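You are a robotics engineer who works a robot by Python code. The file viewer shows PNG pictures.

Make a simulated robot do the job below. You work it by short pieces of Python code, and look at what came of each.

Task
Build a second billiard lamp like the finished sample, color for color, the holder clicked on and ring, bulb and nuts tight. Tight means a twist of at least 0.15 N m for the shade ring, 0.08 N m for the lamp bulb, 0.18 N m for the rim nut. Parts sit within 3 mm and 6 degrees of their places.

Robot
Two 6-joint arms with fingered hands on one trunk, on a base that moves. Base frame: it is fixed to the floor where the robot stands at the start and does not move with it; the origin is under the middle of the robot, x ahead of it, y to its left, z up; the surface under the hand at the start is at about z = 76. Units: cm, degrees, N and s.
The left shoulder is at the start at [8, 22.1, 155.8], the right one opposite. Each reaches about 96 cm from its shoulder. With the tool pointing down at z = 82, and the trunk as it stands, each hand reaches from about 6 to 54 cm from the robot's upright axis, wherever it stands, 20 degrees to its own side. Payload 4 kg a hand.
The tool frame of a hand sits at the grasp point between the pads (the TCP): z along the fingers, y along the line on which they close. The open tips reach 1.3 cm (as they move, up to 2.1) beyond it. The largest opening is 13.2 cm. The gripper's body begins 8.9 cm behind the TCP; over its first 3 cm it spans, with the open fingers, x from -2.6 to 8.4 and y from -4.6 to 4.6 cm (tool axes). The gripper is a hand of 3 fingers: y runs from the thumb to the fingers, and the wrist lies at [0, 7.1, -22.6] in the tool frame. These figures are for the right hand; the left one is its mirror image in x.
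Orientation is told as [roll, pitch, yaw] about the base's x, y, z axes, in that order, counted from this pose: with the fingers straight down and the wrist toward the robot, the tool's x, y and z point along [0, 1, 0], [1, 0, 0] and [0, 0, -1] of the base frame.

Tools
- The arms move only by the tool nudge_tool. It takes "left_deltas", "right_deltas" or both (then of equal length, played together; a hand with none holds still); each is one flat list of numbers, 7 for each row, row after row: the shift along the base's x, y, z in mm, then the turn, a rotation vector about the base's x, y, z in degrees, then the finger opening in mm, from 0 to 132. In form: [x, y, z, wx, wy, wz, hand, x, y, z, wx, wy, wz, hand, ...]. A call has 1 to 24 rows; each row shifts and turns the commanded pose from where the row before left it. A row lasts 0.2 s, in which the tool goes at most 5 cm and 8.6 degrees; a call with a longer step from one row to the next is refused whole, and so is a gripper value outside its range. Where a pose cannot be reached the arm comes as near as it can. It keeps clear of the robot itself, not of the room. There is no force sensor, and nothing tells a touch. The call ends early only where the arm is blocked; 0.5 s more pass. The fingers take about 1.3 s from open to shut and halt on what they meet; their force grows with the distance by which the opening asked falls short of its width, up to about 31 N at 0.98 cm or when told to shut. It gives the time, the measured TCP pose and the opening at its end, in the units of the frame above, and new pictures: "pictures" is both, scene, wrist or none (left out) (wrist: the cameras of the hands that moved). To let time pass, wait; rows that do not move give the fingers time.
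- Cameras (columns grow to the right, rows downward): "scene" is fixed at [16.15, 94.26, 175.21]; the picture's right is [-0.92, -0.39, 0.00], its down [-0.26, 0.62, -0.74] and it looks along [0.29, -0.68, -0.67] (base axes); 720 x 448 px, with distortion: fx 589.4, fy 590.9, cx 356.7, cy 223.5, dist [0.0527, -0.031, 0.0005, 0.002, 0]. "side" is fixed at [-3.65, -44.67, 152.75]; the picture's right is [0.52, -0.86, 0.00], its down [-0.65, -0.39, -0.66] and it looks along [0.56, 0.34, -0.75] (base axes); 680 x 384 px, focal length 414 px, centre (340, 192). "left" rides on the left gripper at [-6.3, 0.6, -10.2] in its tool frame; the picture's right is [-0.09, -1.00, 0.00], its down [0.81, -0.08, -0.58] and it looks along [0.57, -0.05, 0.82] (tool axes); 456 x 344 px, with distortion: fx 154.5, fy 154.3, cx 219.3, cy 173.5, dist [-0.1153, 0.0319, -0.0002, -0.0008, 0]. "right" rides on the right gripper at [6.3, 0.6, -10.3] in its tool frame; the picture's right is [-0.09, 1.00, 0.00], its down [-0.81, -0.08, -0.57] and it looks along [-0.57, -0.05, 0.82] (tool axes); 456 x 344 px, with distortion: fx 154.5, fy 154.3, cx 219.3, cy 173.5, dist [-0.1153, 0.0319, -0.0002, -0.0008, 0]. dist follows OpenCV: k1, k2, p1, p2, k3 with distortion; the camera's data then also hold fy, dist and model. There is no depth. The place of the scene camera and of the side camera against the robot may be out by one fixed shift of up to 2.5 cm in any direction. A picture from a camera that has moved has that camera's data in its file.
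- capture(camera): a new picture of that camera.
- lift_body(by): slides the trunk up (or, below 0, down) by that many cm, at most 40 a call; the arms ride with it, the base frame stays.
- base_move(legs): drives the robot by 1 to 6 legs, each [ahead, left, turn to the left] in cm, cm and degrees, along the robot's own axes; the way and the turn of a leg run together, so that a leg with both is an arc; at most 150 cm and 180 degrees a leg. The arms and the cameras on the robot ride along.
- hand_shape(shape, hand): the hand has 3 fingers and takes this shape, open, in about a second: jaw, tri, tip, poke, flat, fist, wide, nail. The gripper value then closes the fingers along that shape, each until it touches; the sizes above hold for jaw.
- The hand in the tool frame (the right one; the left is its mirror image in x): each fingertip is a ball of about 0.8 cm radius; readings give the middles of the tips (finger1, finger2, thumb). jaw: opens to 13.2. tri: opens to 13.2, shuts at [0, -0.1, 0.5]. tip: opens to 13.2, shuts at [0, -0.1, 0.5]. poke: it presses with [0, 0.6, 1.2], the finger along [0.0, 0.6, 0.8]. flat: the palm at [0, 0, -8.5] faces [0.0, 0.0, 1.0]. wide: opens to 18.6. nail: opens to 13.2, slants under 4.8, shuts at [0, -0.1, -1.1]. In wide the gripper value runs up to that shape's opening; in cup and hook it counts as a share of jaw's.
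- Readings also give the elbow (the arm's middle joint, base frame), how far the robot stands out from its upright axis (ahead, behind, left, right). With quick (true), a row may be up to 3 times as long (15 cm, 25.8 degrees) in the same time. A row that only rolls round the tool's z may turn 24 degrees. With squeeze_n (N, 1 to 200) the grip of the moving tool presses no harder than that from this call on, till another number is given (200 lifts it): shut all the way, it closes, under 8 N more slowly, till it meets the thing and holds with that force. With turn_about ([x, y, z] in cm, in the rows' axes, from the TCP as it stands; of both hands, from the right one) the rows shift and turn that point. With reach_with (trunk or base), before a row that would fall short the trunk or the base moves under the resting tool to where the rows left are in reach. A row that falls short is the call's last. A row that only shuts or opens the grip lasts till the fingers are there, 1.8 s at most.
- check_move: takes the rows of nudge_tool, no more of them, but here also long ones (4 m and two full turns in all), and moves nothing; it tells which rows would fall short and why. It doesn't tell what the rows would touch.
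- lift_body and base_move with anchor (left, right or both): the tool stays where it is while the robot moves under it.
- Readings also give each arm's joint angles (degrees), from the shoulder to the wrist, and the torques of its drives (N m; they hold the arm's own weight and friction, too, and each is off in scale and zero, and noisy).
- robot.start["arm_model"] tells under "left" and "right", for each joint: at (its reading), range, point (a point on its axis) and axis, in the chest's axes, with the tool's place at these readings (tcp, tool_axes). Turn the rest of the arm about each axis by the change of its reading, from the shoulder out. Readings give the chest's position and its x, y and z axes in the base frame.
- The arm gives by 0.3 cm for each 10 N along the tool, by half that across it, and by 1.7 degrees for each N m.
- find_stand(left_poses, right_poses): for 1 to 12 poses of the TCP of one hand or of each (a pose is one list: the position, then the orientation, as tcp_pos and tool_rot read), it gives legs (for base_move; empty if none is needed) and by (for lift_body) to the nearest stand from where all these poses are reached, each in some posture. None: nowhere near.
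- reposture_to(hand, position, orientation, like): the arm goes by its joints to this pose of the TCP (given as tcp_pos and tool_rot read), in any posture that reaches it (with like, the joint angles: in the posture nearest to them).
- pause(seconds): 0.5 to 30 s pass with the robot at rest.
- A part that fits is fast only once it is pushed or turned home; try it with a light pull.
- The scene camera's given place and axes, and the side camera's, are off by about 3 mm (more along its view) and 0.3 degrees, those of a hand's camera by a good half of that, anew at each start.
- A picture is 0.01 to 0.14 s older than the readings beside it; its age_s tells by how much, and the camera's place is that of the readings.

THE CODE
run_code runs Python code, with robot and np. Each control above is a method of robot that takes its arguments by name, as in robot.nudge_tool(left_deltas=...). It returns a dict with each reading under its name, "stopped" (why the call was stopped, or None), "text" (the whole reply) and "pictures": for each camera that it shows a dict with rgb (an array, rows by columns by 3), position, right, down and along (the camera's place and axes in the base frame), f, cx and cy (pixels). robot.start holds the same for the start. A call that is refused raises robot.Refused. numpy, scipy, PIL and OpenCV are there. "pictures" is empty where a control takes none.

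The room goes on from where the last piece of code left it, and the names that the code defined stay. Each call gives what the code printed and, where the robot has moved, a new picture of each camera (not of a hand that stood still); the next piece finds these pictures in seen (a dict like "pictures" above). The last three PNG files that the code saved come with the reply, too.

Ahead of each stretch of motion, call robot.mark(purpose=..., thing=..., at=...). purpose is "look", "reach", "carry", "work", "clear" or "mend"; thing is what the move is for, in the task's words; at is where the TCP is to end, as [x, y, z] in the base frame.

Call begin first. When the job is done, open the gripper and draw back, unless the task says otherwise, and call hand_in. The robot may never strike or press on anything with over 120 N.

Request:
begin()

```text
The code runs in /workdir/runs/start0.
clock: 0.0
left_tcp_pos: [62.17, 10.35, 97.9]
left_tool_rot: [0.1, 0.0, 0.0]
left_width: 13.17
left_shape: jaw
left_fingertips: [[-1.17, 7.39, 0.51], [1.22, 7.43, 0.59], [-0.06, -7.49, 0.44]]
left_joint angles: [-10.9, 46.2, 0.0, 29.8, 7.7, -115.2, 11.7]
left_joint torques: [0.26, 20.72, 1.7, 7.22, 0.09, -0.25, 0.04]
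left_elbow: [37.11, 16.54, 132.44]
right_tcp_pos: [60.03, -22.06, 94.34]
right_tool_rot: [0.1, 0.1, 0.0]
right_width: 13.16
right_shape: jaw
right_fingertips: [[1.2, 7.47, 0.5], [-1.2, 7.4, 0.53], [0.02, -7.48, 0.51]]
right_joint angles: [0.0, 38.7, 0.0, 37.4, 0.0, -116.0, 0.0]
right_joint torques: [1.07, 16.91, -0.68, 8.69, 0.16, -0.92, -0.03]
right_elbow: [34.38, -22.04, 129.15]
trunk travel left (down, up): [-81.1, 2.9]
robot x, y, heading: [-0.05, 0.17, 0.0]
stands out: [75.3, 29.0, 30.4, 29.3]
chest position: [0.63, -0.09, 155.94]
chest axes: [[1.0, 0.0, -0.0037], [0.0, 1.0, 0.0003], [0.0037, -0.0003, 1.0]]
at 0 s; pictures: scene, right, left, side
```

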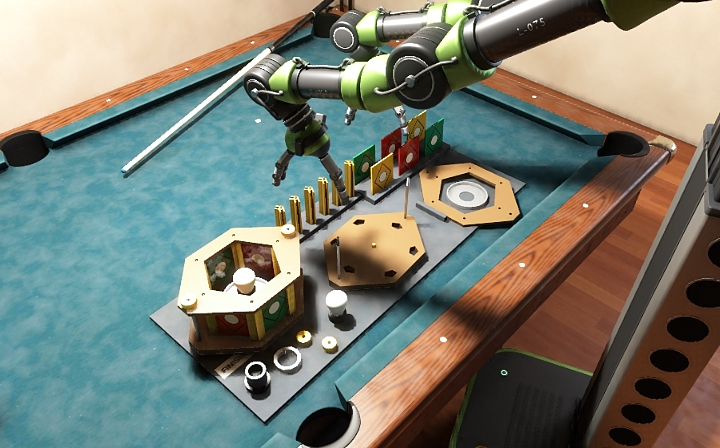

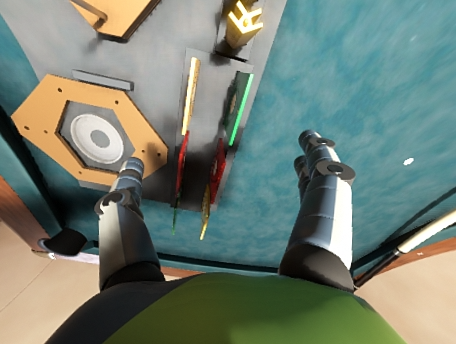

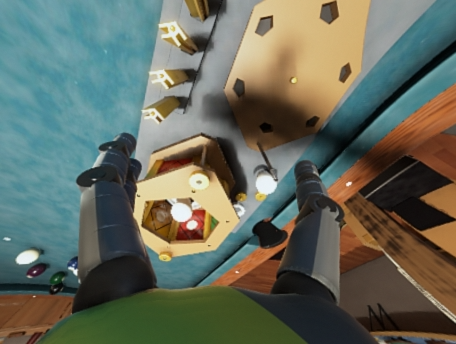

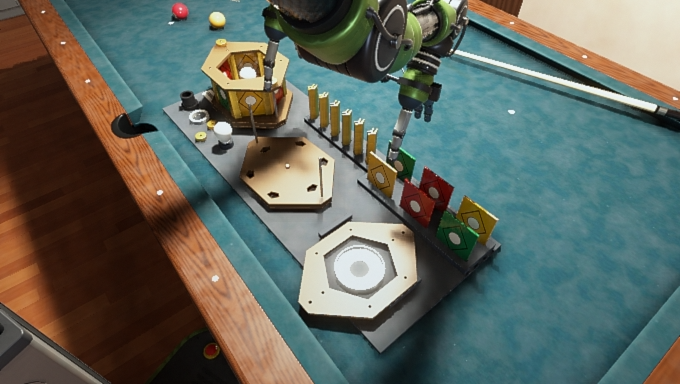

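```python
import os, json
from PIL import Image
import cv2
print(os.getcwd(), os.listdir('.'))
for k,v in robot.start.items():
    if k not in ('pictures','text'): print(k, v)
P0=robot.start['pictures']
for k,v in P0.items():
    print(k,{a:(b if a!='rgb' else b.shape) for a,b in v.items()})
def crop(p,box,s,name):
    rgb=p['rgb'] if isinstance(p,dict) else p
    im=Image.fromarray(rgb).crop(box); im=im.resize((int(im.width*s),int(im.height*s)),Image.BICUBIC); im.save(name)
crop(P0['scene'],(140,190,380,430),5,'a.png')
crop(P0['scene'],(300,90,540,310),5,'b.png')
crop(P0['side'],(150,20,400,220),5,'c.png')
```

```text
/workdir/runs/start0 ['now.json', '.link', '.new', '.mark', '.shown', 'printed.txt', 'pics']
stopped None
clock 0.0
left_tcp_pos [62.17, 10.35, 97.9]
left_tool_rot [0.1, 0.0, 0.0]
left_width 13.17
left_shape jaw
left_fingertips [[-1.17, 7.39, 0.51], [1.22, 7.43, 0.59], [-0.06, -7.49, 0.44]]
left_joint angles [-10.9, 46.2, 0.0, 29.8, 7.7, -115.2, 11.7]
left_joint torques [0.26, 20.72, 1.7, 7.22, 0.09, -0.25, 0.04]
left_elbow [37.11, 16.54, 132.44]
right_tcp_pos [60.03, -22.06, 94.34]
right_tool_rot [0.1, 0.1, 0.0]
right_width 13.16
right_shape jaw
right_fingertips [[1.2, 7.47, 0.5], [-1.2, 7.4, 0.53], [0.02, -7.48, 0.51]]
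right_joint angles [0.0, 38.7, 0.0, 37.4, 0.0, -116.0, 0.0]
right_joint torques [1.07, 16.91, -0.68, 8.69, 0.16, -0.92, -0.03]
right_elbow [34.38, -22.04, 129.15]
trunk travel left (down, up) [-81.1, 2.9]
robot x, y, heading [-0.05, 0.17, 0.0]
stands out [75.3, 29.0, 30.4, 29.3]
chest position [0.63, -0.09, 155.94]
chest axes [[1.0, 0.0, -0.0037], [0.0, 1.0, 0.0003], [0.0037, -0.0003, 1.0]]
arm_model {'left': {'at': [-10.88, 46.21, 0.0, 29.83, 7.68, -115.2, 11.68], 'range': [[-107.0, 107.0], [-66.0, 124.0], [0.0, 0.0], [2.0, 147.0], [-164.0, 164.0], [-115.0, 115.0], [-172.0, 172.0]], 'point': [[7.39, 22.14, 10.4], [7.43, 22.14, 0.03], [15.43, 20.6, -7.72], [36.67, 16.52, -23.07], [46.23, 14.69, -29.35], [68.41, 10.42, -34.88], [63.94, 10.42, -40.27]], 'axis': [[-0.0037, 0.0003, 1.0], [-0.1888, -0.982, -0.0004], [0.0, 0.0, 0.0], [-0.1888, -0.982, -0.0004], [-0.9539, 0.1833, 0.2377], [-0.1559, -0.9792, 0.1295], [0.6382, 0.0001, 0.7698]], 'slides': [False, False, False, False, False, False, False], 'tcp': [61.47, 10.42, -57.48], 'tool_axes': [[0.0001, 1.0, -0.0003], [1.0, -0.0001, 0.0059], [0.0059, -0.0003, -1.0]]}, 'right': {'at': [0.01, 38.72, 0.0, 37.39, 0.0, -115.97, 0.0], 'range': [[-107.0, 107.0], [-66.0, 124.0], [0.0, 0.0], [2.0, 147.0], [-164.0, 164.0], [-115.0, 115.0], [-172.0, 172.0]], 'point': [[7.39, -22.03, 10.41], [7.43, -22.03, 0.05], [14.49, -22.03, -8.7], [33.94, -22.04, -26.73], [43.68, -22.05, -33.01], [66.28, -22.05, -38.51], [61.81, -22.05, -43.9]], 'axis': [[0.0037, -0.0003, -1.0], [-0.0001, -1.0, 0.0003], [0.0, 0.0, 0.0], [-0.0001, -1.0, 0.0003], [0.9716, -0.0002, -0.2365], [-0.0001, -1.0, 0.0004], [-0.6381, -0.0003, -0.77]], 'slides': [False, False, False, False, False, False, False], 'tcp': [59.34, -22.06, -61.11], 'tool_axes': [[0.0001, 1.0, -0.0004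], [1.0, -0.0001, 0.0062], [0.0062, -0.0004, -1.0]]}}
scene {'position': array([ 16.15,  94.26, 175.21]), 'right': array([-0.9221, -0.3869,  0.    ]), 'down': array([-0.2598,  0.619 , -0.7412]), 'along': array([ 0.2868, -0.6834, -0.6713]), 'f': 589.4, 'cx': 356.7, 'cy': 223.5, 'fy': 590.9, 'dist': array([ 0.0527, -0.031 ,  0.0005,  0.002 ,  0.    ]), 'model': 'radial', 'age_s': 0.02, 'rgb': (448, 720, 3)}
right {'position': array([ 60.64, -15.82, 104.51]), 'right': array([ 9.958e-01, -9.200e-02,  4.000e-04]), 'down': array([-0.0755, -0.8151,  0.5745]), 'along': array([-0.0526, -0.572 , -0.8186]), 'f': 154.5, 'cx': 219.3, 'cy': 173.5, 'fy': 154.3, 'dist': array([-0.1153,  0.0319, -0.0002, -0.0008,  0.    ]), 'model': 'radial', 'age_s': 0.021, 'rgb': (344, 456, 3)}
left {'position': array([ 62.76,   4.14, 108.16]), 'right': array([-0.9956, -0.0933,  0.0011]), 'down': array([-0.0757,  0.8146,  0.5751]), 'along': array([-0.0545,  0.5725, -0.8182]), 'f': 154.5, 'cx': 219.3, 'cy': 173.5, 'fy': 154.3, 'dist': array([-0.1153,  0.0319, -0.0002, -0.0008,  0.    ]), 'model': 'radial', 'age_s': 0.023, 'rgb': (344, 456, 3)}
side {'position': array([ -3.65, -44.67, 152.75]), 'right': array([ 0.5179, -0.8555,  0.    ]), 'down': array([-0.6454, -0.3907, -0.6563]), 'along': array([ 0.5614,  0.3399, -0.7545]), 'f': 413.9, 'cx': 340.0, 'cy': 192.0, 'age_s': 0.052, 'rgb': (384, 680, 3)}
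at 0 s; pictures: a.png, b.png, c.png
```

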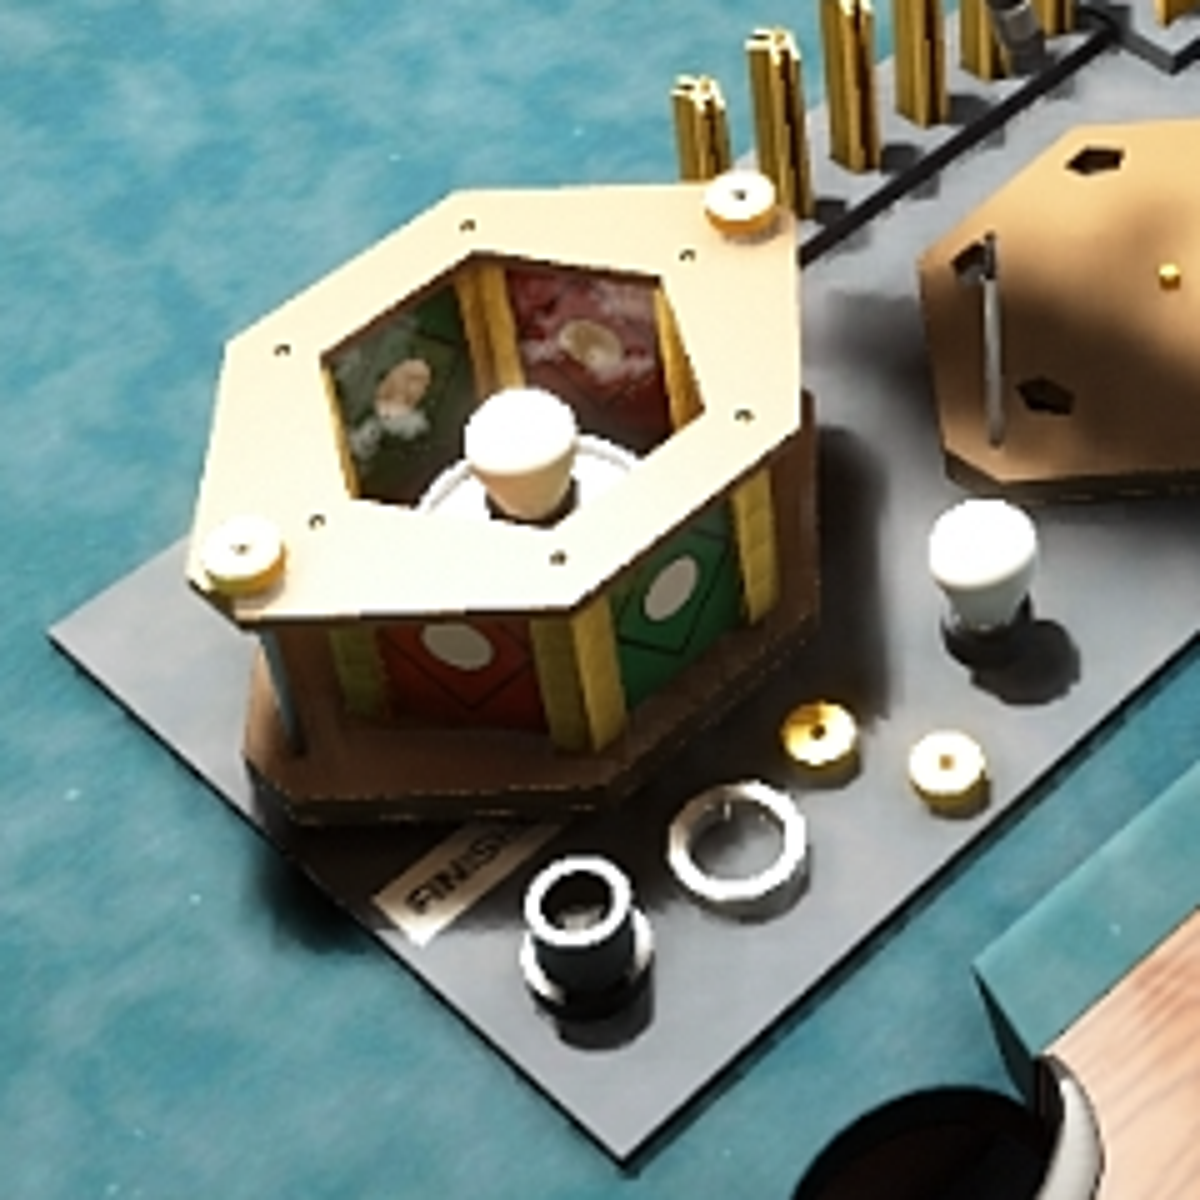

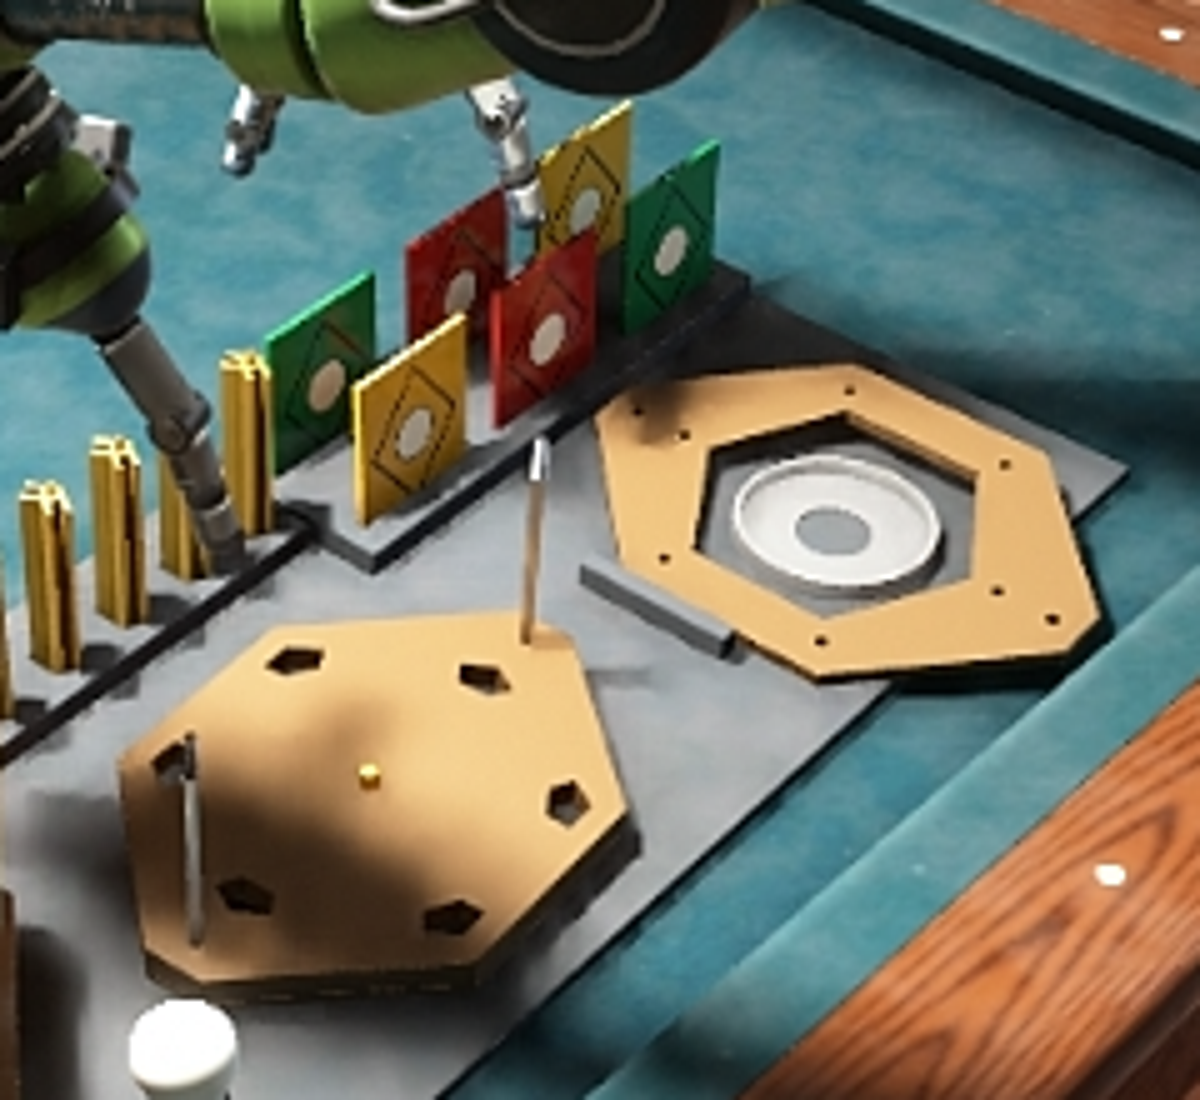

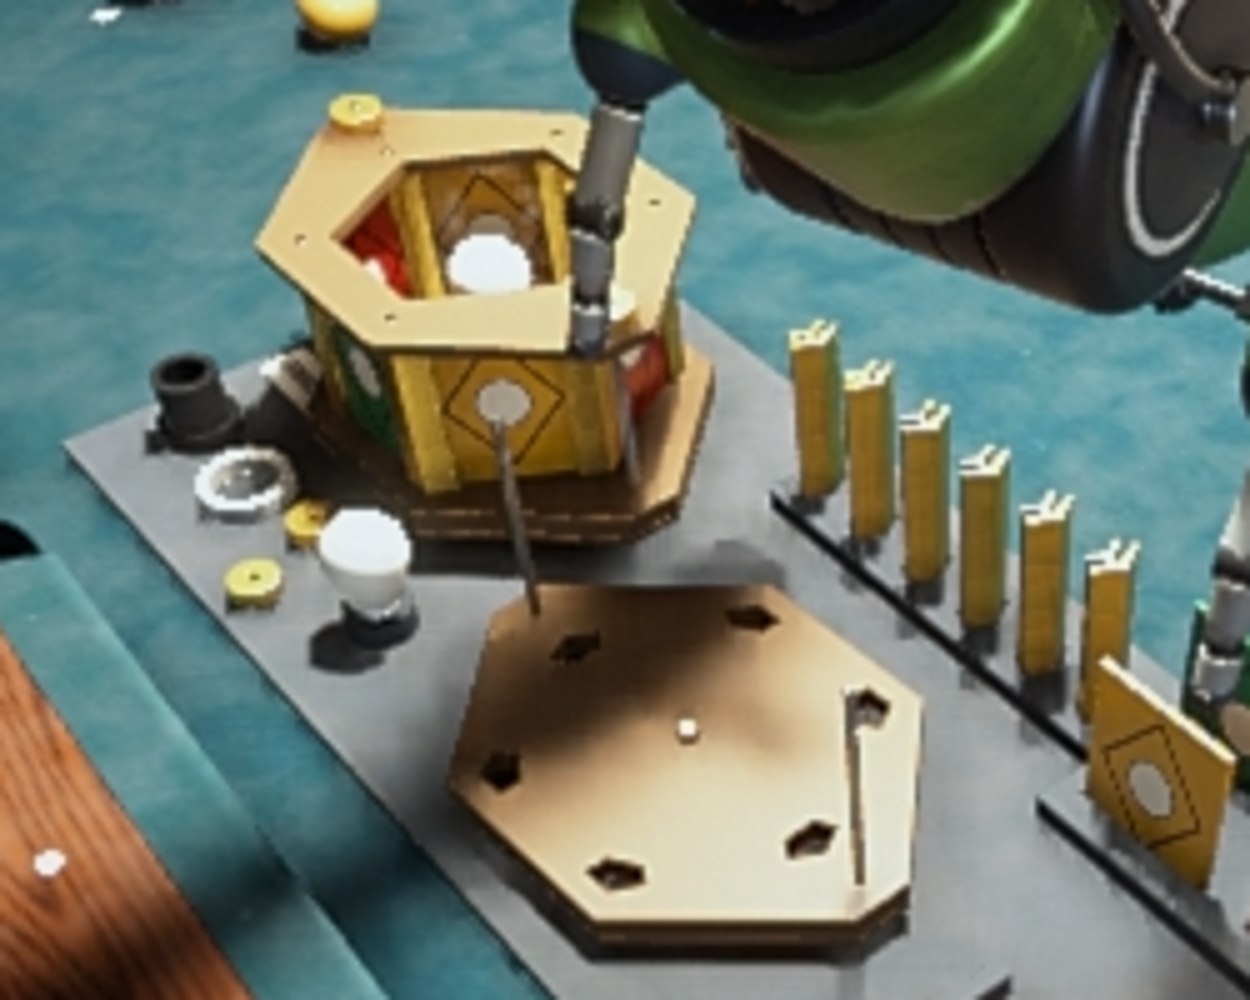

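```python
crop(P0['side'],(280,130,520,360),5,'a.png')
crop(P0['left'],(110,0,380,280),4.4,'b.png')
crop(P0['right'],(0,0,290,260),4.4,'c.png')
print(os.listdir('pics'), open('now.json').read()[:1500])
print([m for m in dir(robot) if not m.startswith('_')])
```

```text
['001_scene.png', '001_right.png', '000_scene.png', '000_left.json', '001_right.json', '000_left.png', '000_scene.json', '001_side.png', '001_side.json', '000_right.png', '001_left.png', '001_left.json', '000_side.json', '001_scene.json', '000_right.json', '000_side.png'] {"scene": "pics/001_scene", "right": "pics/001_right", "left": "pics/001_left", "side": "pics/001_side"}
['Refused', 'start']
at 0 s; pictures: a.png, b.png, c.png
```

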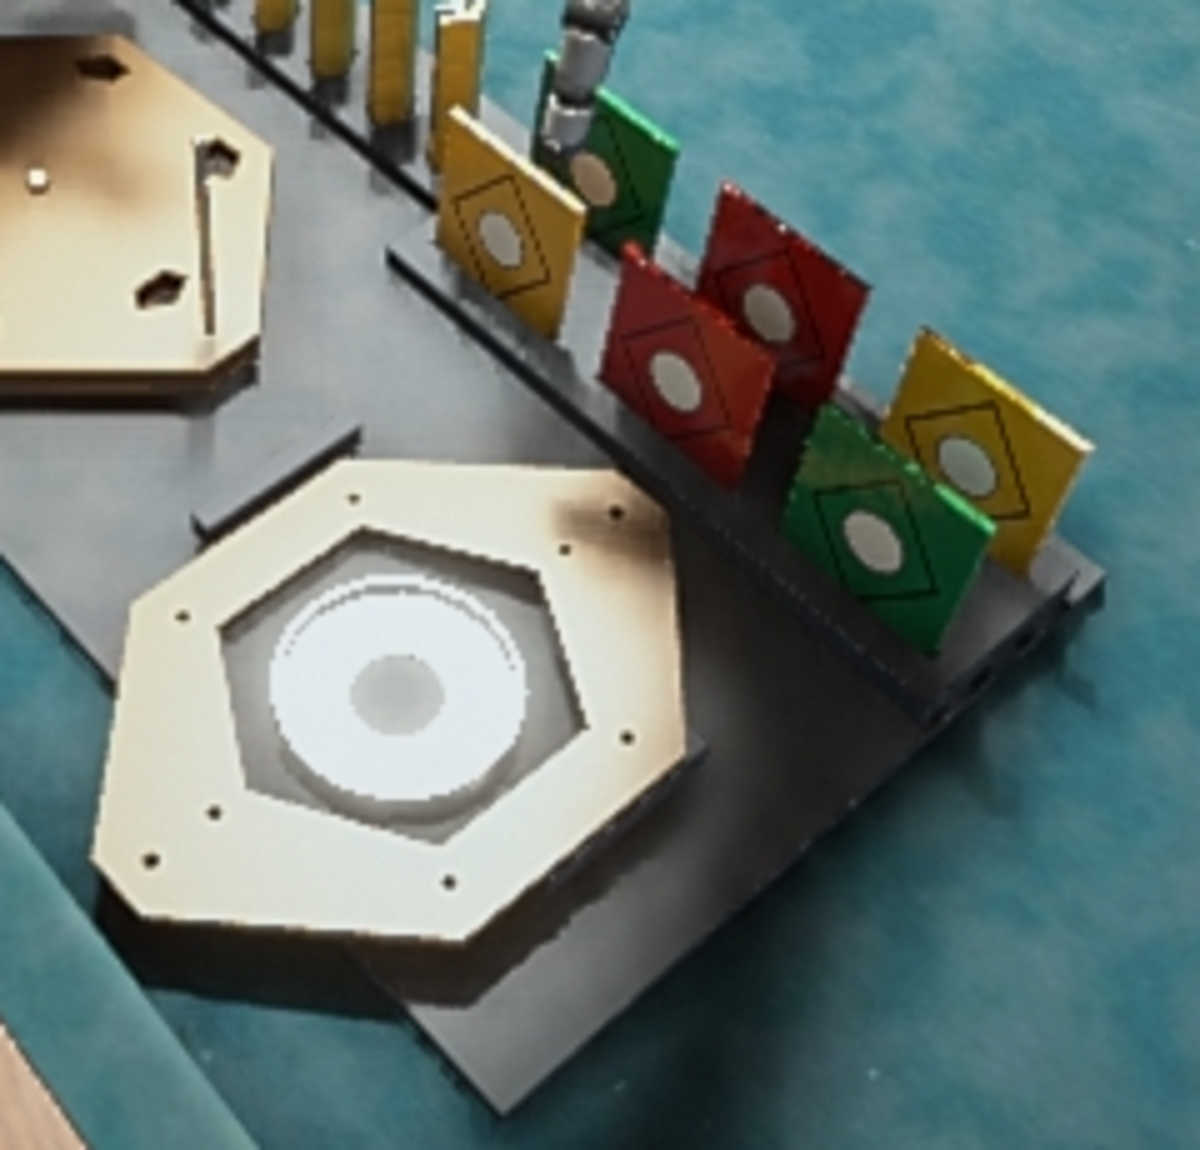

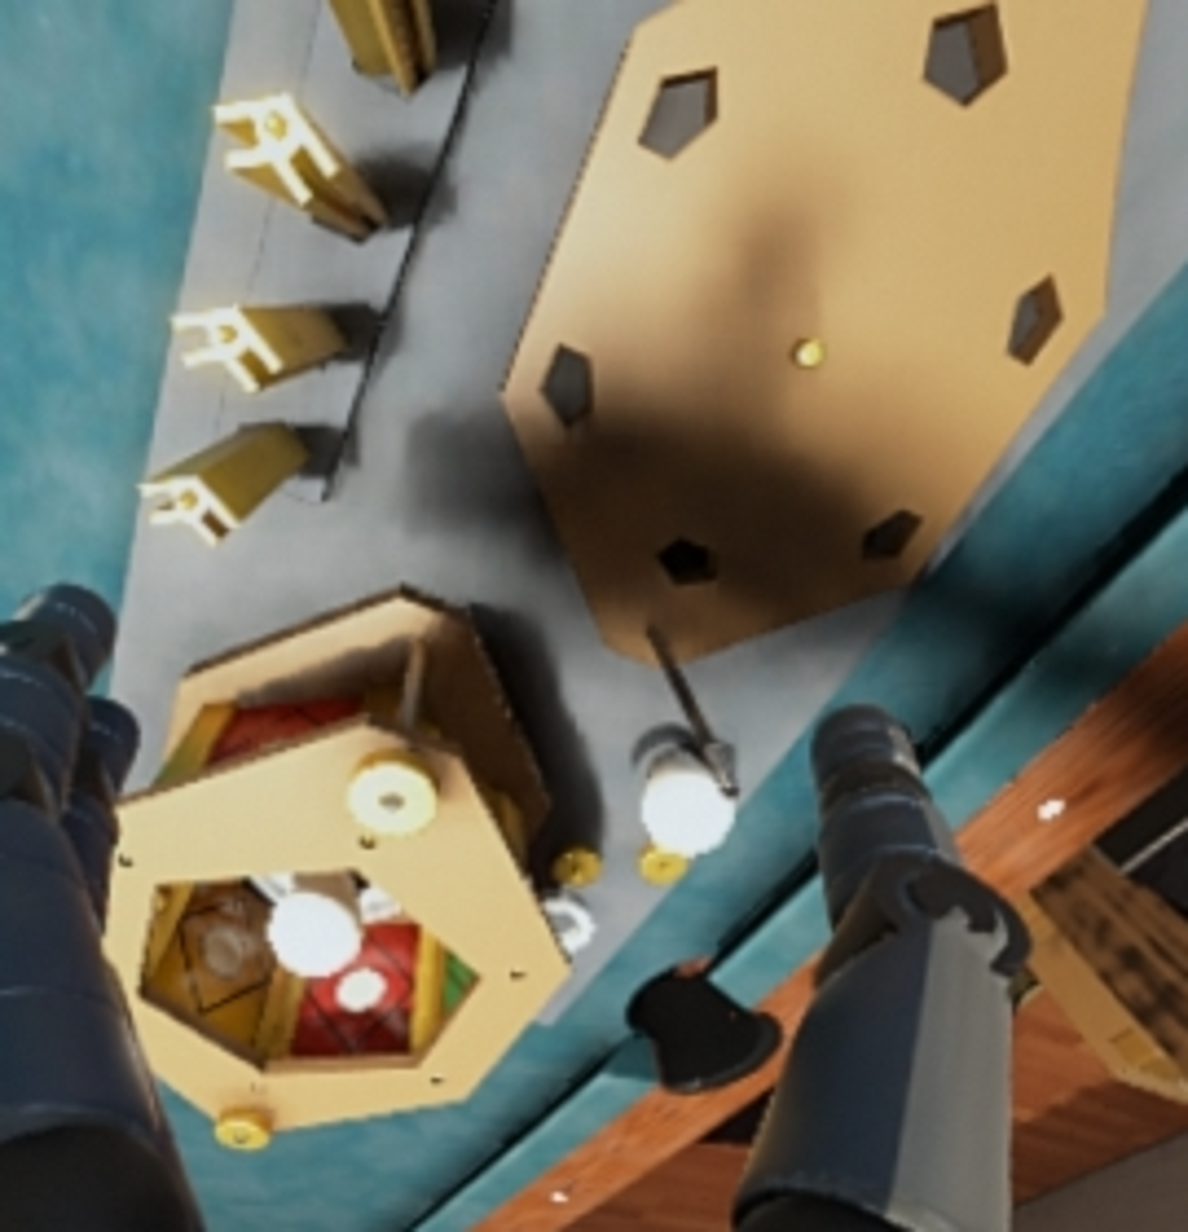

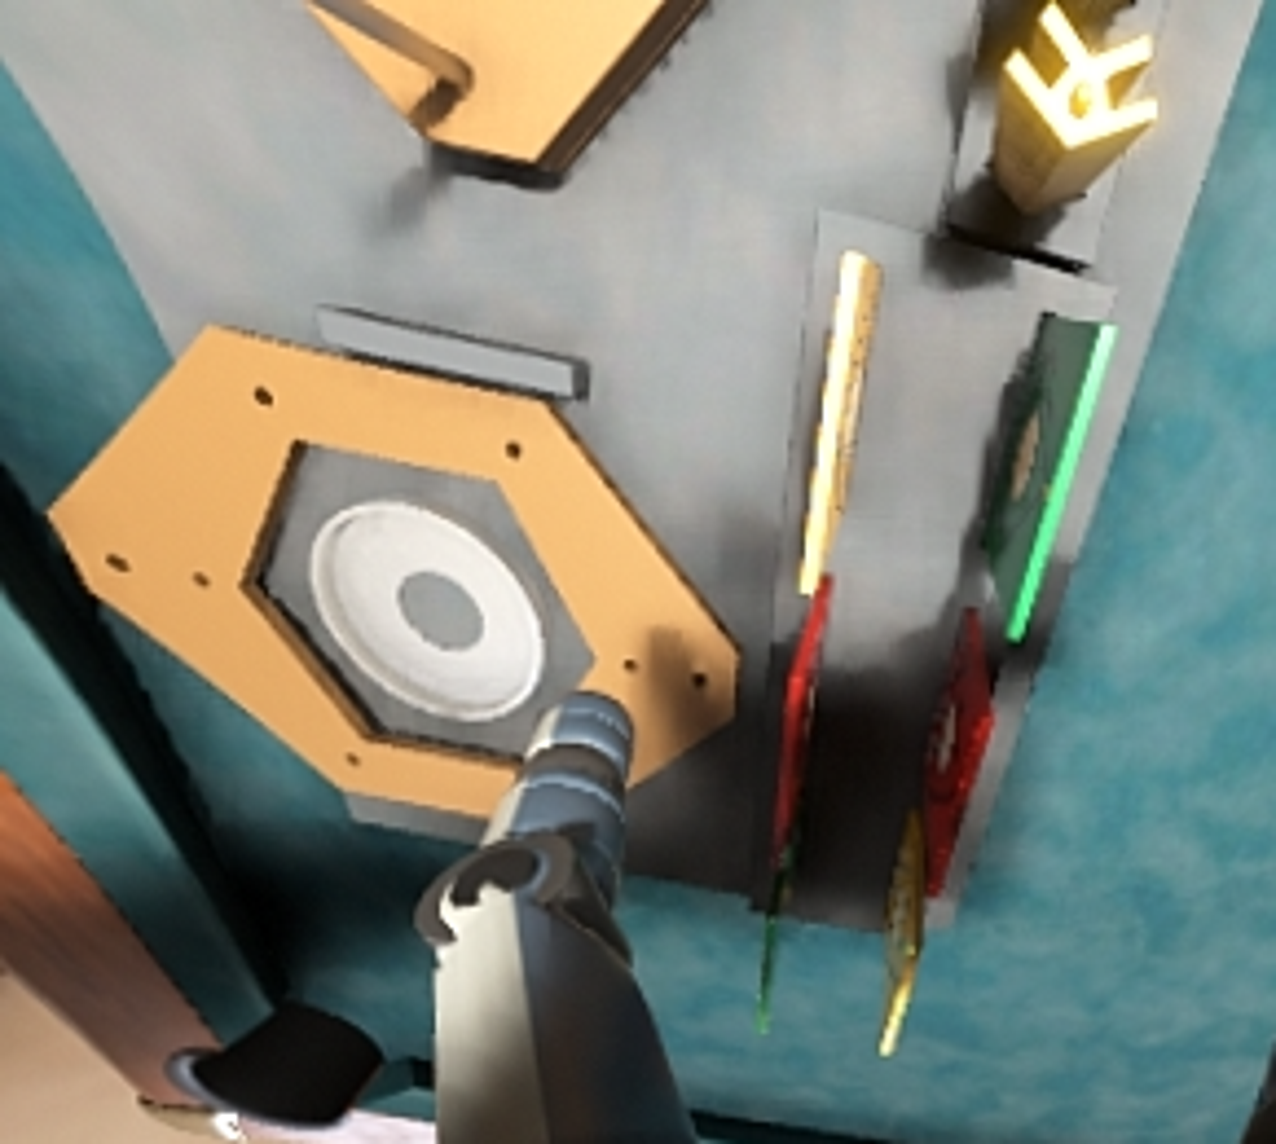

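```python
import time
from scipy.spatial.transform import Rotation as Rot
from scipy.optimize import least_squares
from PIL import ImageDraw
def Kd(p):
    K=np.array([[p['f'],0,p['cx']],[0,p.get('fy',p['f']),p['cy']],[0,0,1.]])
    d=np.array(p.get('dist',np.zeros(5)),float)
    return K,d
def Rc(p):
    R=np.array([p['right'],p['down'],p['along']],float)
    u,s,vt=np.linalg.svd(R); return u@vt
def proj(p,X):
    X=np.atleast_2d(np.array(X,float)); K,d=Kd(p)
    c=(X-p['position'])@Rc(p).T
    x=c[:,0]/c[:,2]; y=c[:,1]/c[:,2]; r2=x*x+y*y
    rad=1+d[0]*r2+d[1]*r2**2+d[4]*r2**3
    xd=x*rad+2*d[2]*x*y+d[3]*(r2+2*x*x); yd=y*rad+d[2]*(r2+2*y*y)+2*d[3]*x*y
    return np.c_[K[0,0]*xd+K[0,2],K[1,1]*yd+K[1,2]]
def ray(p,uv):
    uv=np.atleast_2d(np.array(uv,float)); K,d=Kd(p)
    n=cv2.undistortPointsIter(uv.reshape(-1,1,2),K,d,None,None,(cv2.TERM_CRITERIA_COUNT|cv2.TERM_CRITERIA_EPS,100,1e-10)).reshape(-1,2)
    v=np.c_[n,np.ones(len(n))]@Rc(p); return v/np.linalg.norm(v,axis=1)[:,None]
def onz(p,uv,z):
    v=ray(p,uv); t=(z-p['position'][2])/v[:,2]; return p['position']+v*t[:,None]
def tri(obs):
    A=np.zeros((3,3)); b=np.zeros(3)
    for p,uv in obs:
        v=ray(p,uv)[0]; M=np.eye(3)-np.outer(v,v); A+=M; b+=M@p['position']
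    X=np.linalg.solve(A,b)
    return X,[np.round(proj(p,X)[0]-uv,1) for p,uv in obs]
def cap(cam,n=6):
    ims=[]
    for i in range(n):
        r=robot.capture(camera=cam); p=r['pictures'][cam]; ims.append(p['rgb'].astype(float))
    q=dict(p); q['rgb']=np.clip(np.mean(ims,0)+.5,0,255).astype(np.uint8); q['std']=np.std(ims,0).mean()
    return q
t=time.time()
A0={c:cap(c,5) for c in ['scene','side','left','right']}
print(time.time()-t,{c:A0[c]['std'] for c in A0})
r=robot.capture(camera='scene'); print(r['text'])
```

```text
10.8200523853302 {'scene': np.float64(0.6492882710366399), 'side': np.float64(0.6396035335782481), 'left': np.float64(5.058821453552498), 'right': np.float64(3.549806775384711)}
taken
at 0 s; pictures: none, as the robot has not moved
```

```python
def view(p,box,s,name,pts=None,lines=None,gamma=1.0,tick=10,gain=1.0):
    rgb=p['rgb'] if isinstance(p,dict) else p
    x0,y0,x1,y1=[int(v) for v in box]
    a=np.clip((rgb/255.)**gamma*gain,0,1)
    M=np.array([[s,0,-(x0-0.0)*s],[0,s,-(y0-0.0)*s]],float)  # pixel centre u -> (u-x0)*s
    im=cv2.warpAffine((a*255).astype(np.uint8),M,(int((x1-x0)*s),int((y1-y0)*s)),flags=cv2.INTER_CUBIC)
    im=Image.fromarray(im); d=ImageDraw.Draw(im)
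    if tick:
        for x in range(-(-x0//tick)*tick,x1,tick):
            d.line([((x-x0)*s,0),((x-x0)*s,8)],fill=(255,0,255)); d.text(((x-x0)*s+2,8),str(x),fill=(255,0,255))
        for y in range(-(-y0//tick)*tick,y1,tick):
            d.line([(0,(y-y0)*s),(8,(y-y0)*s)],fill=(255,0,255)); d.text((10,(y-y0)*s-4),str(y),fill=(255,0,255))
    if lines is not None:
        for L in lines:
            col=(255,0,0)
            if isinstance(L,tuple): L,col=L
            d.line([((u-x0)*s,(v-y0)*s) for u,v in L],fill=col,width=1)
    if pts is not None:
        for i,(u,v) in enumerate(pts):
            X,Y=(u-x0)*s,(v-y0)*s
            d.line([(X-4,Y),(X+4,Y)],fill=(0,255,0)); d.line([(X,Y-4),(X,Y+4)],fill=(0,255,0))
    if name: im.save(name)
    return im
# from earlier crops (crop pixel centre: x0+ (X+0.5)/s-0.5)
def cp(x0,y0,s,X,Y): return np.array([x0+X/s-0.5,y0+Y/s-0.5])
S,D,L,R_=A0['scene'],A0['side'],A0['left'],A0['right']
sc=lambda X,Y:cp(300,90,5,X,Y); sa=lambda X,Y:cp(140,190,5,X,Y)
sd=lambda X,Y:cp(280,130,5,X,Y); sd2=lambda X,Y:cp(150,20,5,X,Y)
lf=lambda X,Y:cp(110,0,4.4,X,Y); rt=lambda X,Y:cp(0,0,4.4,X,Y)
F={
'stud':dict(scene=sc(370,773),side=sd2(686,728),left=lf(808,353)),
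'rimrodfar':dict(scene=sc(638,411),side=sd(616,513),right=rt(699,681)),
'rimpinfar':dict(scene=sc(685,435),side=sd(565,549),right=rt(630,665)),
'rimp1':dict(scene=sc(664,558),side=sd(353,498),right=rt(513,450)),
'rimp2':dict(scene=sc(821,641),side=sd(183,616),right=rt(263,396)),
'rimp3':dict(scene=sc(997,591),side=sd(214,813),right=rt(201,579)),
'rimrodnear':dict(scene=sc(1052,619),side=sd(151,860),right=rt(117,563)),
'rimp4':dict(scene=sc(1005,464),side=sd(449,882),right=rt(353,760)),
'rimp5':dict(scene=sc(850,390),side=sd(627,737)),
'rodbaseR':dict(scene=sc(527,640),side=sd2(860,884),right=rt(458,82)),
'rodbaseL':dict(scene=sc(195,942),side=sd2(535,612),left=lf(652,627)),
'snutA':dict(scene=sa(741,195),left=lf(393,800)),
'snutB':dict(scene=sa(241,549),side=sd2(356,107),left=lf(241,1131)),
'nut1':dict(scene=sa(946,762),side=sd2(254,577),left=lf(662,864)),
'nut2':dict(scene=sa(818,732),side=sd2(313,518),left=lf(577,865)),
}
for k,o in F.items():
    X,e=tri([(A0[c],uv) for c,uv in o.items()]); print(k,X.round(2),e)
```

```text
stud [50.56  3.58 80.76] [array([-2.1,  0.9]), array([-0.7, -0.1]), array([ 3.1, -2.8])]
rimrodfar [ 47.88 -28.85  79.39] [array([-1.5,  1.4]), array([-2. ,  0.1]), array([-0. ,  4.2])]
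rimpinfar [ 45.03 -27.8   79.38] [array([-1.8,  1.4]), array([-2. ,  0.2]), array([-0.2,  4.3])]
rimp1 [ 43.24 -18.64  78.73] [array([-1.8,  1. ]), array([-0.9, -0.1]), array([-1.1,  3.5])]
rimp2 [ 34.34 -15.63  78.55] [array([-2.2,  1.3]), array([-0.6,  0.2]), array([-1.8,  3.4])]
rimp3 [ 27.14 -21.78  79.08] [array([-2.2,  2. ]), array([-1. ,  0.1]), array([-1.4,  3.8])]
rimrodnear [ 24.21 -20.8   79.06] [array([-2.3,  1.9]), array([-0.9,  0.3]), array([-1.6,  3.6])]
rimp4 [ 28.92 -31.03  79.76] [array([-2.1,  2. ]), array([-1.7,  0.5]), array([-0.6,  3.9])]
rimp5 [ 37.66 -34.43  80.45] [array([-0.4, -0.4]), array([-0.5,  0.7])]
rodbaseR [47.07 -8.95 80.06] [array([-1.1,  0.3]), array([-0.1,  0.1]), array([-1.5,  1.7])]
rodbaseL [53.84 15.43 80.18] [array([-1.3,  0.1]), array([0.1, 0.1]), array([ 1.4, -0.2])]
snutA [64.23 16.76 92.24] [array([-0.1, -0. ]), array([ 0.1, -0. ])]
snutB [72.26 40.64 91.88] [array([0.4, 0.6]), array([0.8, 1.9]), array([-1.3,  2.6])]
nut1 [49.17 30.86 78.95] [array([-1.7,  0.2]), array([0.8, 0.5]), array([1.4, 0.5])]
nut2 [54.4  31.44 79.  ] [array([-1., -0.]), array([0.8, 0.7]), array([0.8, 0.8])]
at 0 s; pictures: none, as the robot has not moved
```

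```python
R0=np.array([[0,1,0],[1,0,0],[0,0,-1.]]).T  # columns: tool x,y,z in base
def rpy2R(rpy): return Rot.from_euler('xyz',rpy,degrees=True).as_matrix()@R0
def R2rpy(R): return Rot.from_matrix(R@R0.T).as_euler('xyz',degrees=True)
st=robot.start
tips={}
for h in ['left','right']:
    R=rpy2R(st[h+'_tool_rot']); tips[h]=np.array(st[h+'_tcp_pos'])+np.array(st[h+'_fingertips'])@R.T
    print(h,tips[h].round(2),proj(S,tips[h]).round(1),proj(D,tips[h]).round(1))
allt=np.r_[tips['left'],tips['right']]
view(S,(255,80,435,220),6.5,'a.png',pts=proj(S,allt))
view(D,(240,50,460,190),5.5,'b.png',pts=proj(D,allt))
a=view(L,(60,110,360,260),4,None,pts=proj(L,tips['left'])); b=view(R_,(60,110,360,260),4,None,pts=proj(R_,tips['right']))
def stack(ims,name,horiz=False):
    if horiz:
        W=sum(i.width for i in ims);H=max(i.height for i in ims)
    else:
        W=max(i.width for i in ims);H=sum(i.height for i in ims)
    o=Image.new('RGB',(W,H)); k=0
    for i in ims:
        o.paste(i,(k,0) if horiz else (0,k)); k+=i.width if horiz else i.height
    if name: o.save(name)
    return o
stack([a,b],'c.png')
```

```text
left [[69.56  9.18 97.39]
 [69.6  11.57 97.31]
 [54.68 10.29 97.46]] [[280.1 181.8]
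 [274.6 188.6]
 [341.9 202.1]] [[306.7  61.3]
 [298.7  58.7]
 [265.3  90.5]]
right [[ 67.5  -20.86  93.83]
 [ 67.43 -23.26  93.79]
 [ 52.55 -22.04  93.84]] [[345.6 126.5]
 [349.6 121.8]
 [403.4 137. ]] [[413.7 117.9]
 [423.5 121.8]
 [388.2 160.1]]
at 0 s; pictures: a.png, b.png, c.png
```

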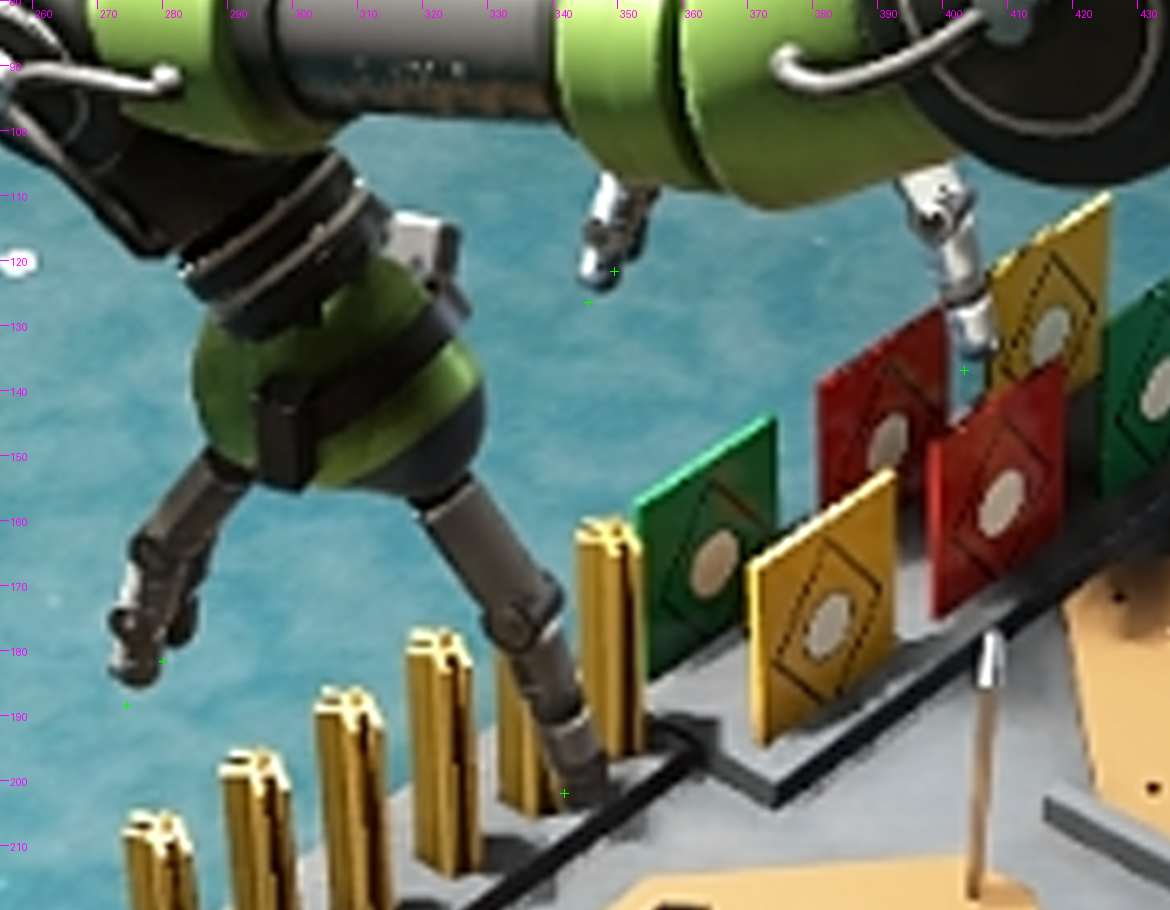

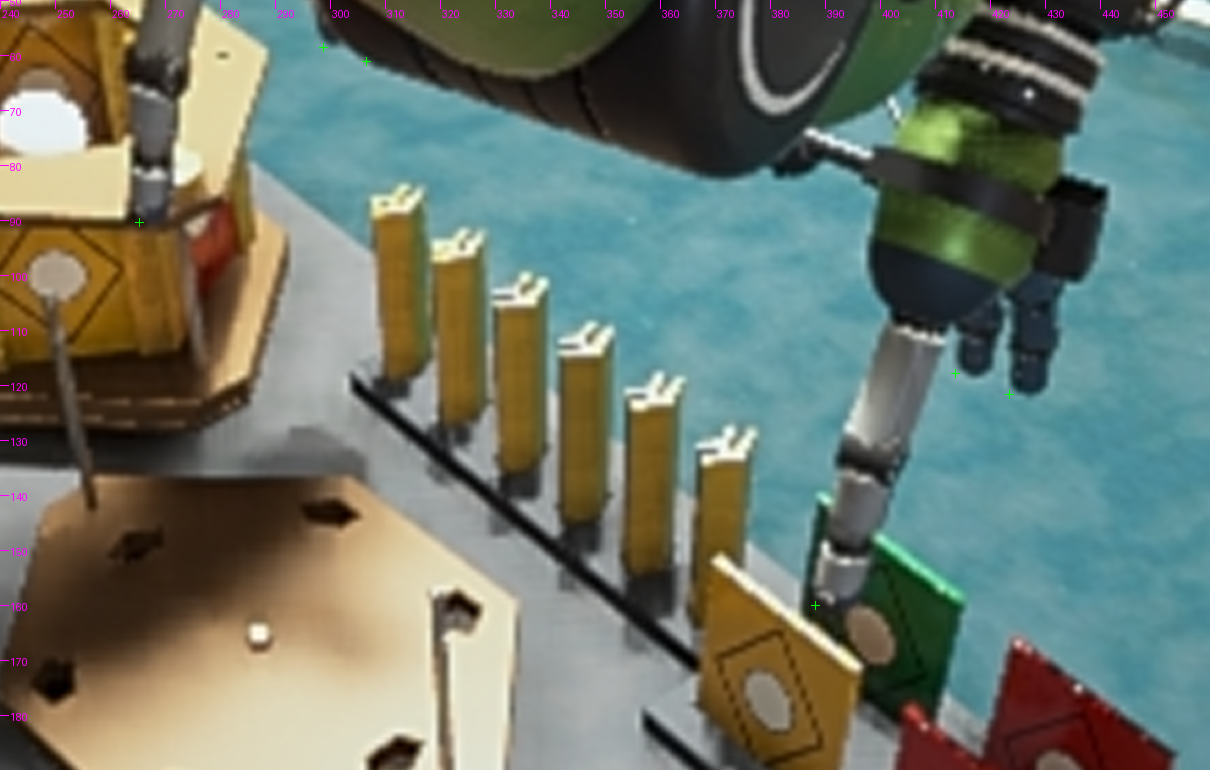

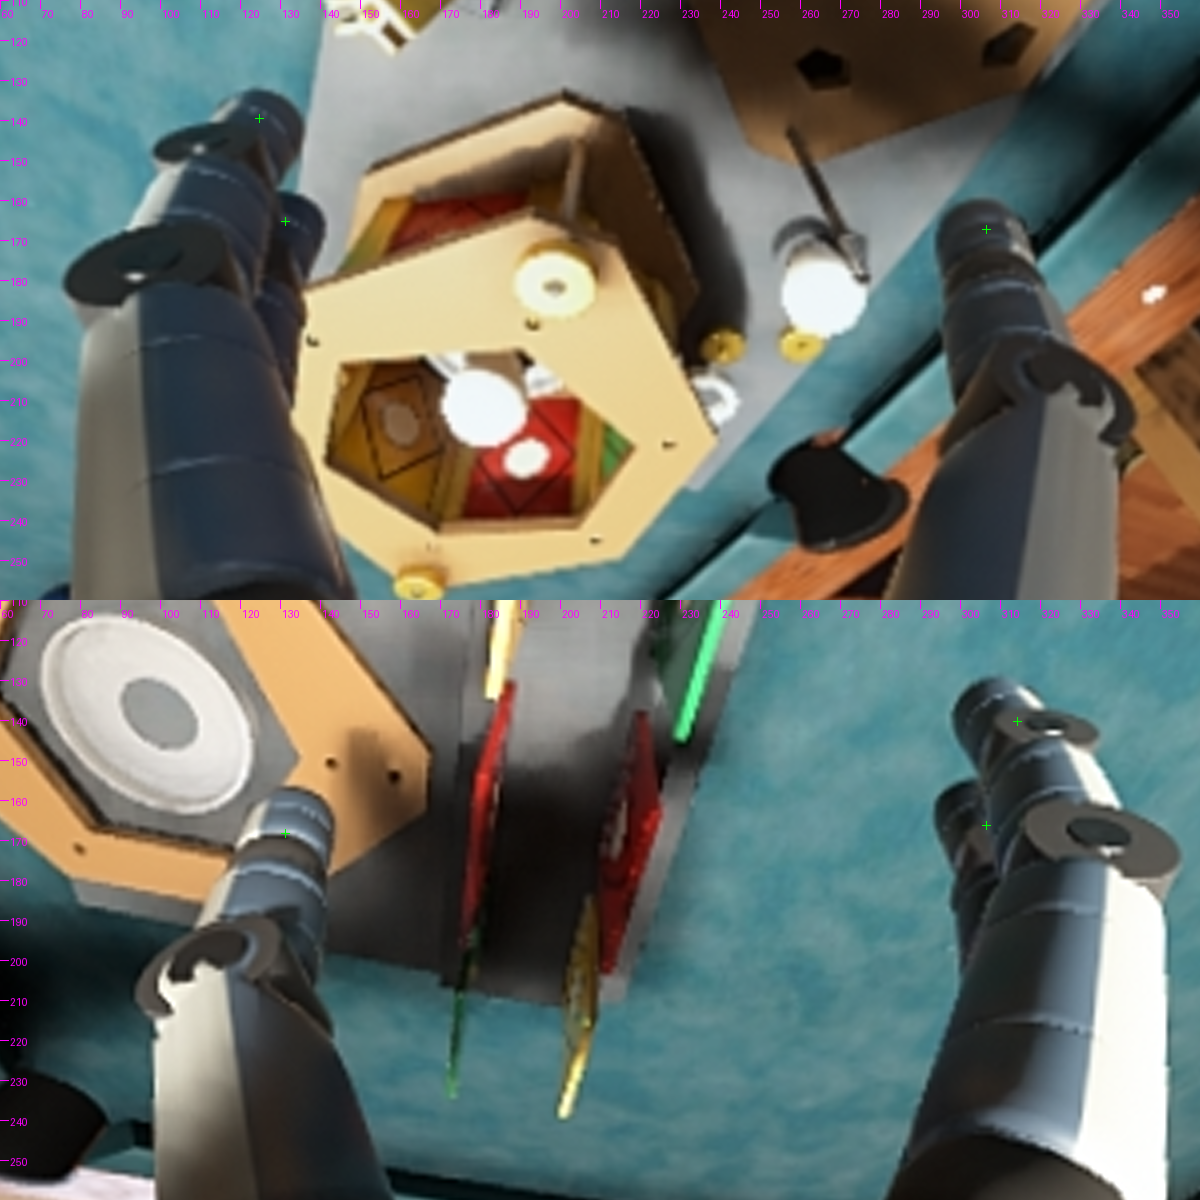

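```python
def adj(p,dx,dw):
    q=dict(p); Rm=Rot.from_rotvec(np.radians(dw)).as_matrix(); R=Rc(p)@Rm.T
    q['position']=np.array(p['position'])+dx; q['right'],q['down'],q['along']=R; return q
known=[('scene',tips['left'][0],(282.5,175.5)),('scene',tips['left'][1],(276,182)),('scene',tips['right'][0],(347.5,121)),('scene',tips['right'][1],(351.5,116.5)),('scene',tips['right'][2],(405,131.5)),
('side',tips['left'][2],(267.5,86.5)),('side',tips['right'][0],(417.5,114.5)),('side',tips['right'][1],(427,118)),('side',tips['right'][2],(392.5,156.5))]
names=list(F); cams=['scene','side','left','right']
X0=np.array([tri([(A0[c],uv) for c,uv in F[k].items()])[0] for k in names])
def mk(x):
    sh=x[:3]; C={}
    for i,c in enumerate(cams):
        d=x[3+6*i:9+6*i]; C[c]=adj(A0[c],d[:3]+(sh if i<2 else 0),d[3:])
    return C
def res(x):
    C=mk(x); X=x[27:].reshape(-1,3); r=[]
    for k,Xk in zip(names,X):
        for c,uv in F[k].items(): r+=list((proj(C[c],Xk)[0]-uv)/0.4)
    for c,Xk,uv in known: r+=list((proj(C[c],Xk)[0]-uv)/1.0)
    r+=list(x[:3]/2.5)
    for i in range(4):
        k=1 if i<2 else .55
        r+=list(x[3+6*i:6+6*i]/(0.3*k))+list(x[6+6*i:9+6*i]/(0.3*k))
    return np.array(r)
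sol=least_squares(res,np.r_[np.zeros(27),X0.ravel()],loss='soft_l1')
print(sol.x[:3].round(2),sol.x[3:27].reshape(4,6).round(2),sol.cost)
C0=mk(sol.x)
for k,Xk in zip(names,sol.x[27:].reshape(-1,3)): print(k,Xk.round(2),[ (proj(C0[c],Xk)[0]-uv).round(1) for c,uv in F[k].items()])
for c,Xk,uv in known: print(c,(proj(C0[c],Xk)[0]-uv).round(1))
```

```text
[-0.24  0.87 -1.14] [[ 0.02 -0.   -0.02  0.01 -0.11  0.07]
 [-0.03  0.01  0.   -0.1   0.03 -0.14]
 [-0.04 -0.03  0.07  0.02  0.    0.02]
 [ 0.27  0.04  0.24 -0.01  0.    0.  ]] 6.067486446453498
stud [50.34  4.   79.61] [array([-0.1,  0. ]), array([-0.1,  0. ]), array([ 0. , -0.1])]
rimrodfar [ 47.78 -28.58  78.32] [array([0.1, 0. ]), array([-0., -0.]), array([0., 0.])]
rimpinfar [ 44.89 -27.5   78.34] [array([-0.1,  0. ]), array([-0.2,  0.1]), array([0.1, 0.2])]
rimp1 [ 43.03 -18.23  77.62] [array([0., 0.]), array([ 0.1, -0. ]), array([-0., -0.])]
rimp2 [ 34.07 -15.15  77.6 ] [array([-0.1,  0. ]), array([-0. ,  0.1]), array([-0.,  0.])]
rimp3 [ 26.87 -21.34  78.26] [array([0. , 0.2]), array([ 0. , -0.1]), array([-0. ,  0.1])]
rimrodnear [ 23.94 -20.35  78.28] [array([-0. , -0.1]), array([-0.,  0.]), array([ 0., -0.])]
rimp4 [ 28.71 -30.65  78.98] [array([-0.1,  0. ]), array([-0.,  0.]), array([-0. ,  0.1])]
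rimp5 [ 37.7  -33.75  79.03] [array([-0., -0.]), array([-0.,  0.])]
rodbaseR [46.84 -8.38 78.88] [array([ 0.6, -0.1]), array([0.2, 0.1]), array([ 0.1, -0.2])]
rodbaseL [53.68 16.07 78.93] [array([ 0.2, -0. ]), array([0.1, 0.1]), array([-0.2,  0.2])]
snutA [64.3  17.69 91.14] [array([-0.1, -0. ]), array([ 0.1, -0. ])]
snutB [72.34 41.57 90.92] [array([0.1, 0.1]), array([0. , 0.1]), array([-0.1,  0.1])]
nut1 [48.96 31.65 77.88] [array([-0.2,  0. ]), array([-0.1, -0.1]), array([ 0.3, -0.2])]
nut2 [54.27 32.28 77.86] [array([0.1, 0. ]), array([ 0., -0.]), array([-0.,  0.])]
scene [-0.5 -0.1]
scene [0.5 0. ]
scene [-0.2 -0.1]
scene [-0.1 -0.2]
scene [ 0.3 -0.3]
side [-0.1 -0.2]
side [ 0.  -0.6]
side [ 0.4 -0.2]
side [-0.3 -0.3]
at 0 s; pictures: none, as the robot has not moved
```

```python
def ortho(p,xr,yr,z,s,name=None,pts=None,lines=None,gamma=1.0,step=2,gain=1.0):
    # top-down: up = +x, left = +y
    xs=np.arange(xr[1],xr[0],-1/s); ys=np.arange(yr[1],yr[0],-1/s)
    YY,XX=np.meshgrid(ys,xs); ZZ=z(XX,YY) if callable(z) else np.full(XX.shape,z)
    W=np.c_[XX.ravel(),YY.ravel(),ZZ.ravel()]
    uv=proj(p,W); c=(W-p['position'])@Rc(p).T
    uv[(c[:,2]<=0)|(np.hypot(c[:,0],c[:,1])>2.6*c[:,2])]=-100
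    uv=uv.reshape(XX.shape+(2,)).astype(np.float32)
    a=(np.clip((p['rgb']/255.)**gamma*gain,0,1)*255).astype(np.uint8)
    im=Image.fromarray(cv2.remap(a,uv[...,0],uv[...,1],cv2.INTER_CUBIC)); d=ImageDraw.Draw(im)
    T=lambda x,y:((yr[1]-y)*s,(xr[1]-x)*s)
    for x in np.arange(np.ceil(xr[0]/step)*step,xr[1],step):
        d.line([(0,T(x,0)[1]),(8,T(x,0)[1])],fill=(255,0,255)); d.text((10,T(x,0)[1]-5),'%g'%x,fill=(255,0,255))
    for y in np.arange(np.ceil(yr[0]/step)*step,yr[1],step):
        d.line([(T(0,y)[0],0),(T(0,y)[0],8)],fill=(255,0,255)); d.text((T(0,y)[0]+2,8),'%g'%y,fill=(255,0,255))
    if lines is not None:
        for Ln in lines:
            col=(255,0,0)
            if isinstance(Ln,tuple): Ln,col=Ln
            d.line([T(q[0],q[1]) for q in Ln],fill=col)
    if pts is not None:
        for q in pts:
            X,Y=T(q[0],q[1]); d.line([(X-4,Y),(X+4,Y)],fill=(0,255,0)); d.line([(X,Y-4),(X,Y+4)],fill=(0,255,0))
    if name: im.save(name)
    return im
S,D,L,R_=[C0[c] for c in cams]
ortho(S,(10,90),(-50,60),76.8,12,'a.png',step=5)
ortho(L,(36,66),(-10,20),78.9,36,'b.png',gamma=.7)
stack([ortho(S,(36,66),(-10,20),78.9,22,gamma=.7),ortho(D,(36,66),(-10,20),78.9,22,gamma=.7)],'c.png',True)
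```

```text
at 0 s; pictures: a.png, b.png, c.png
```

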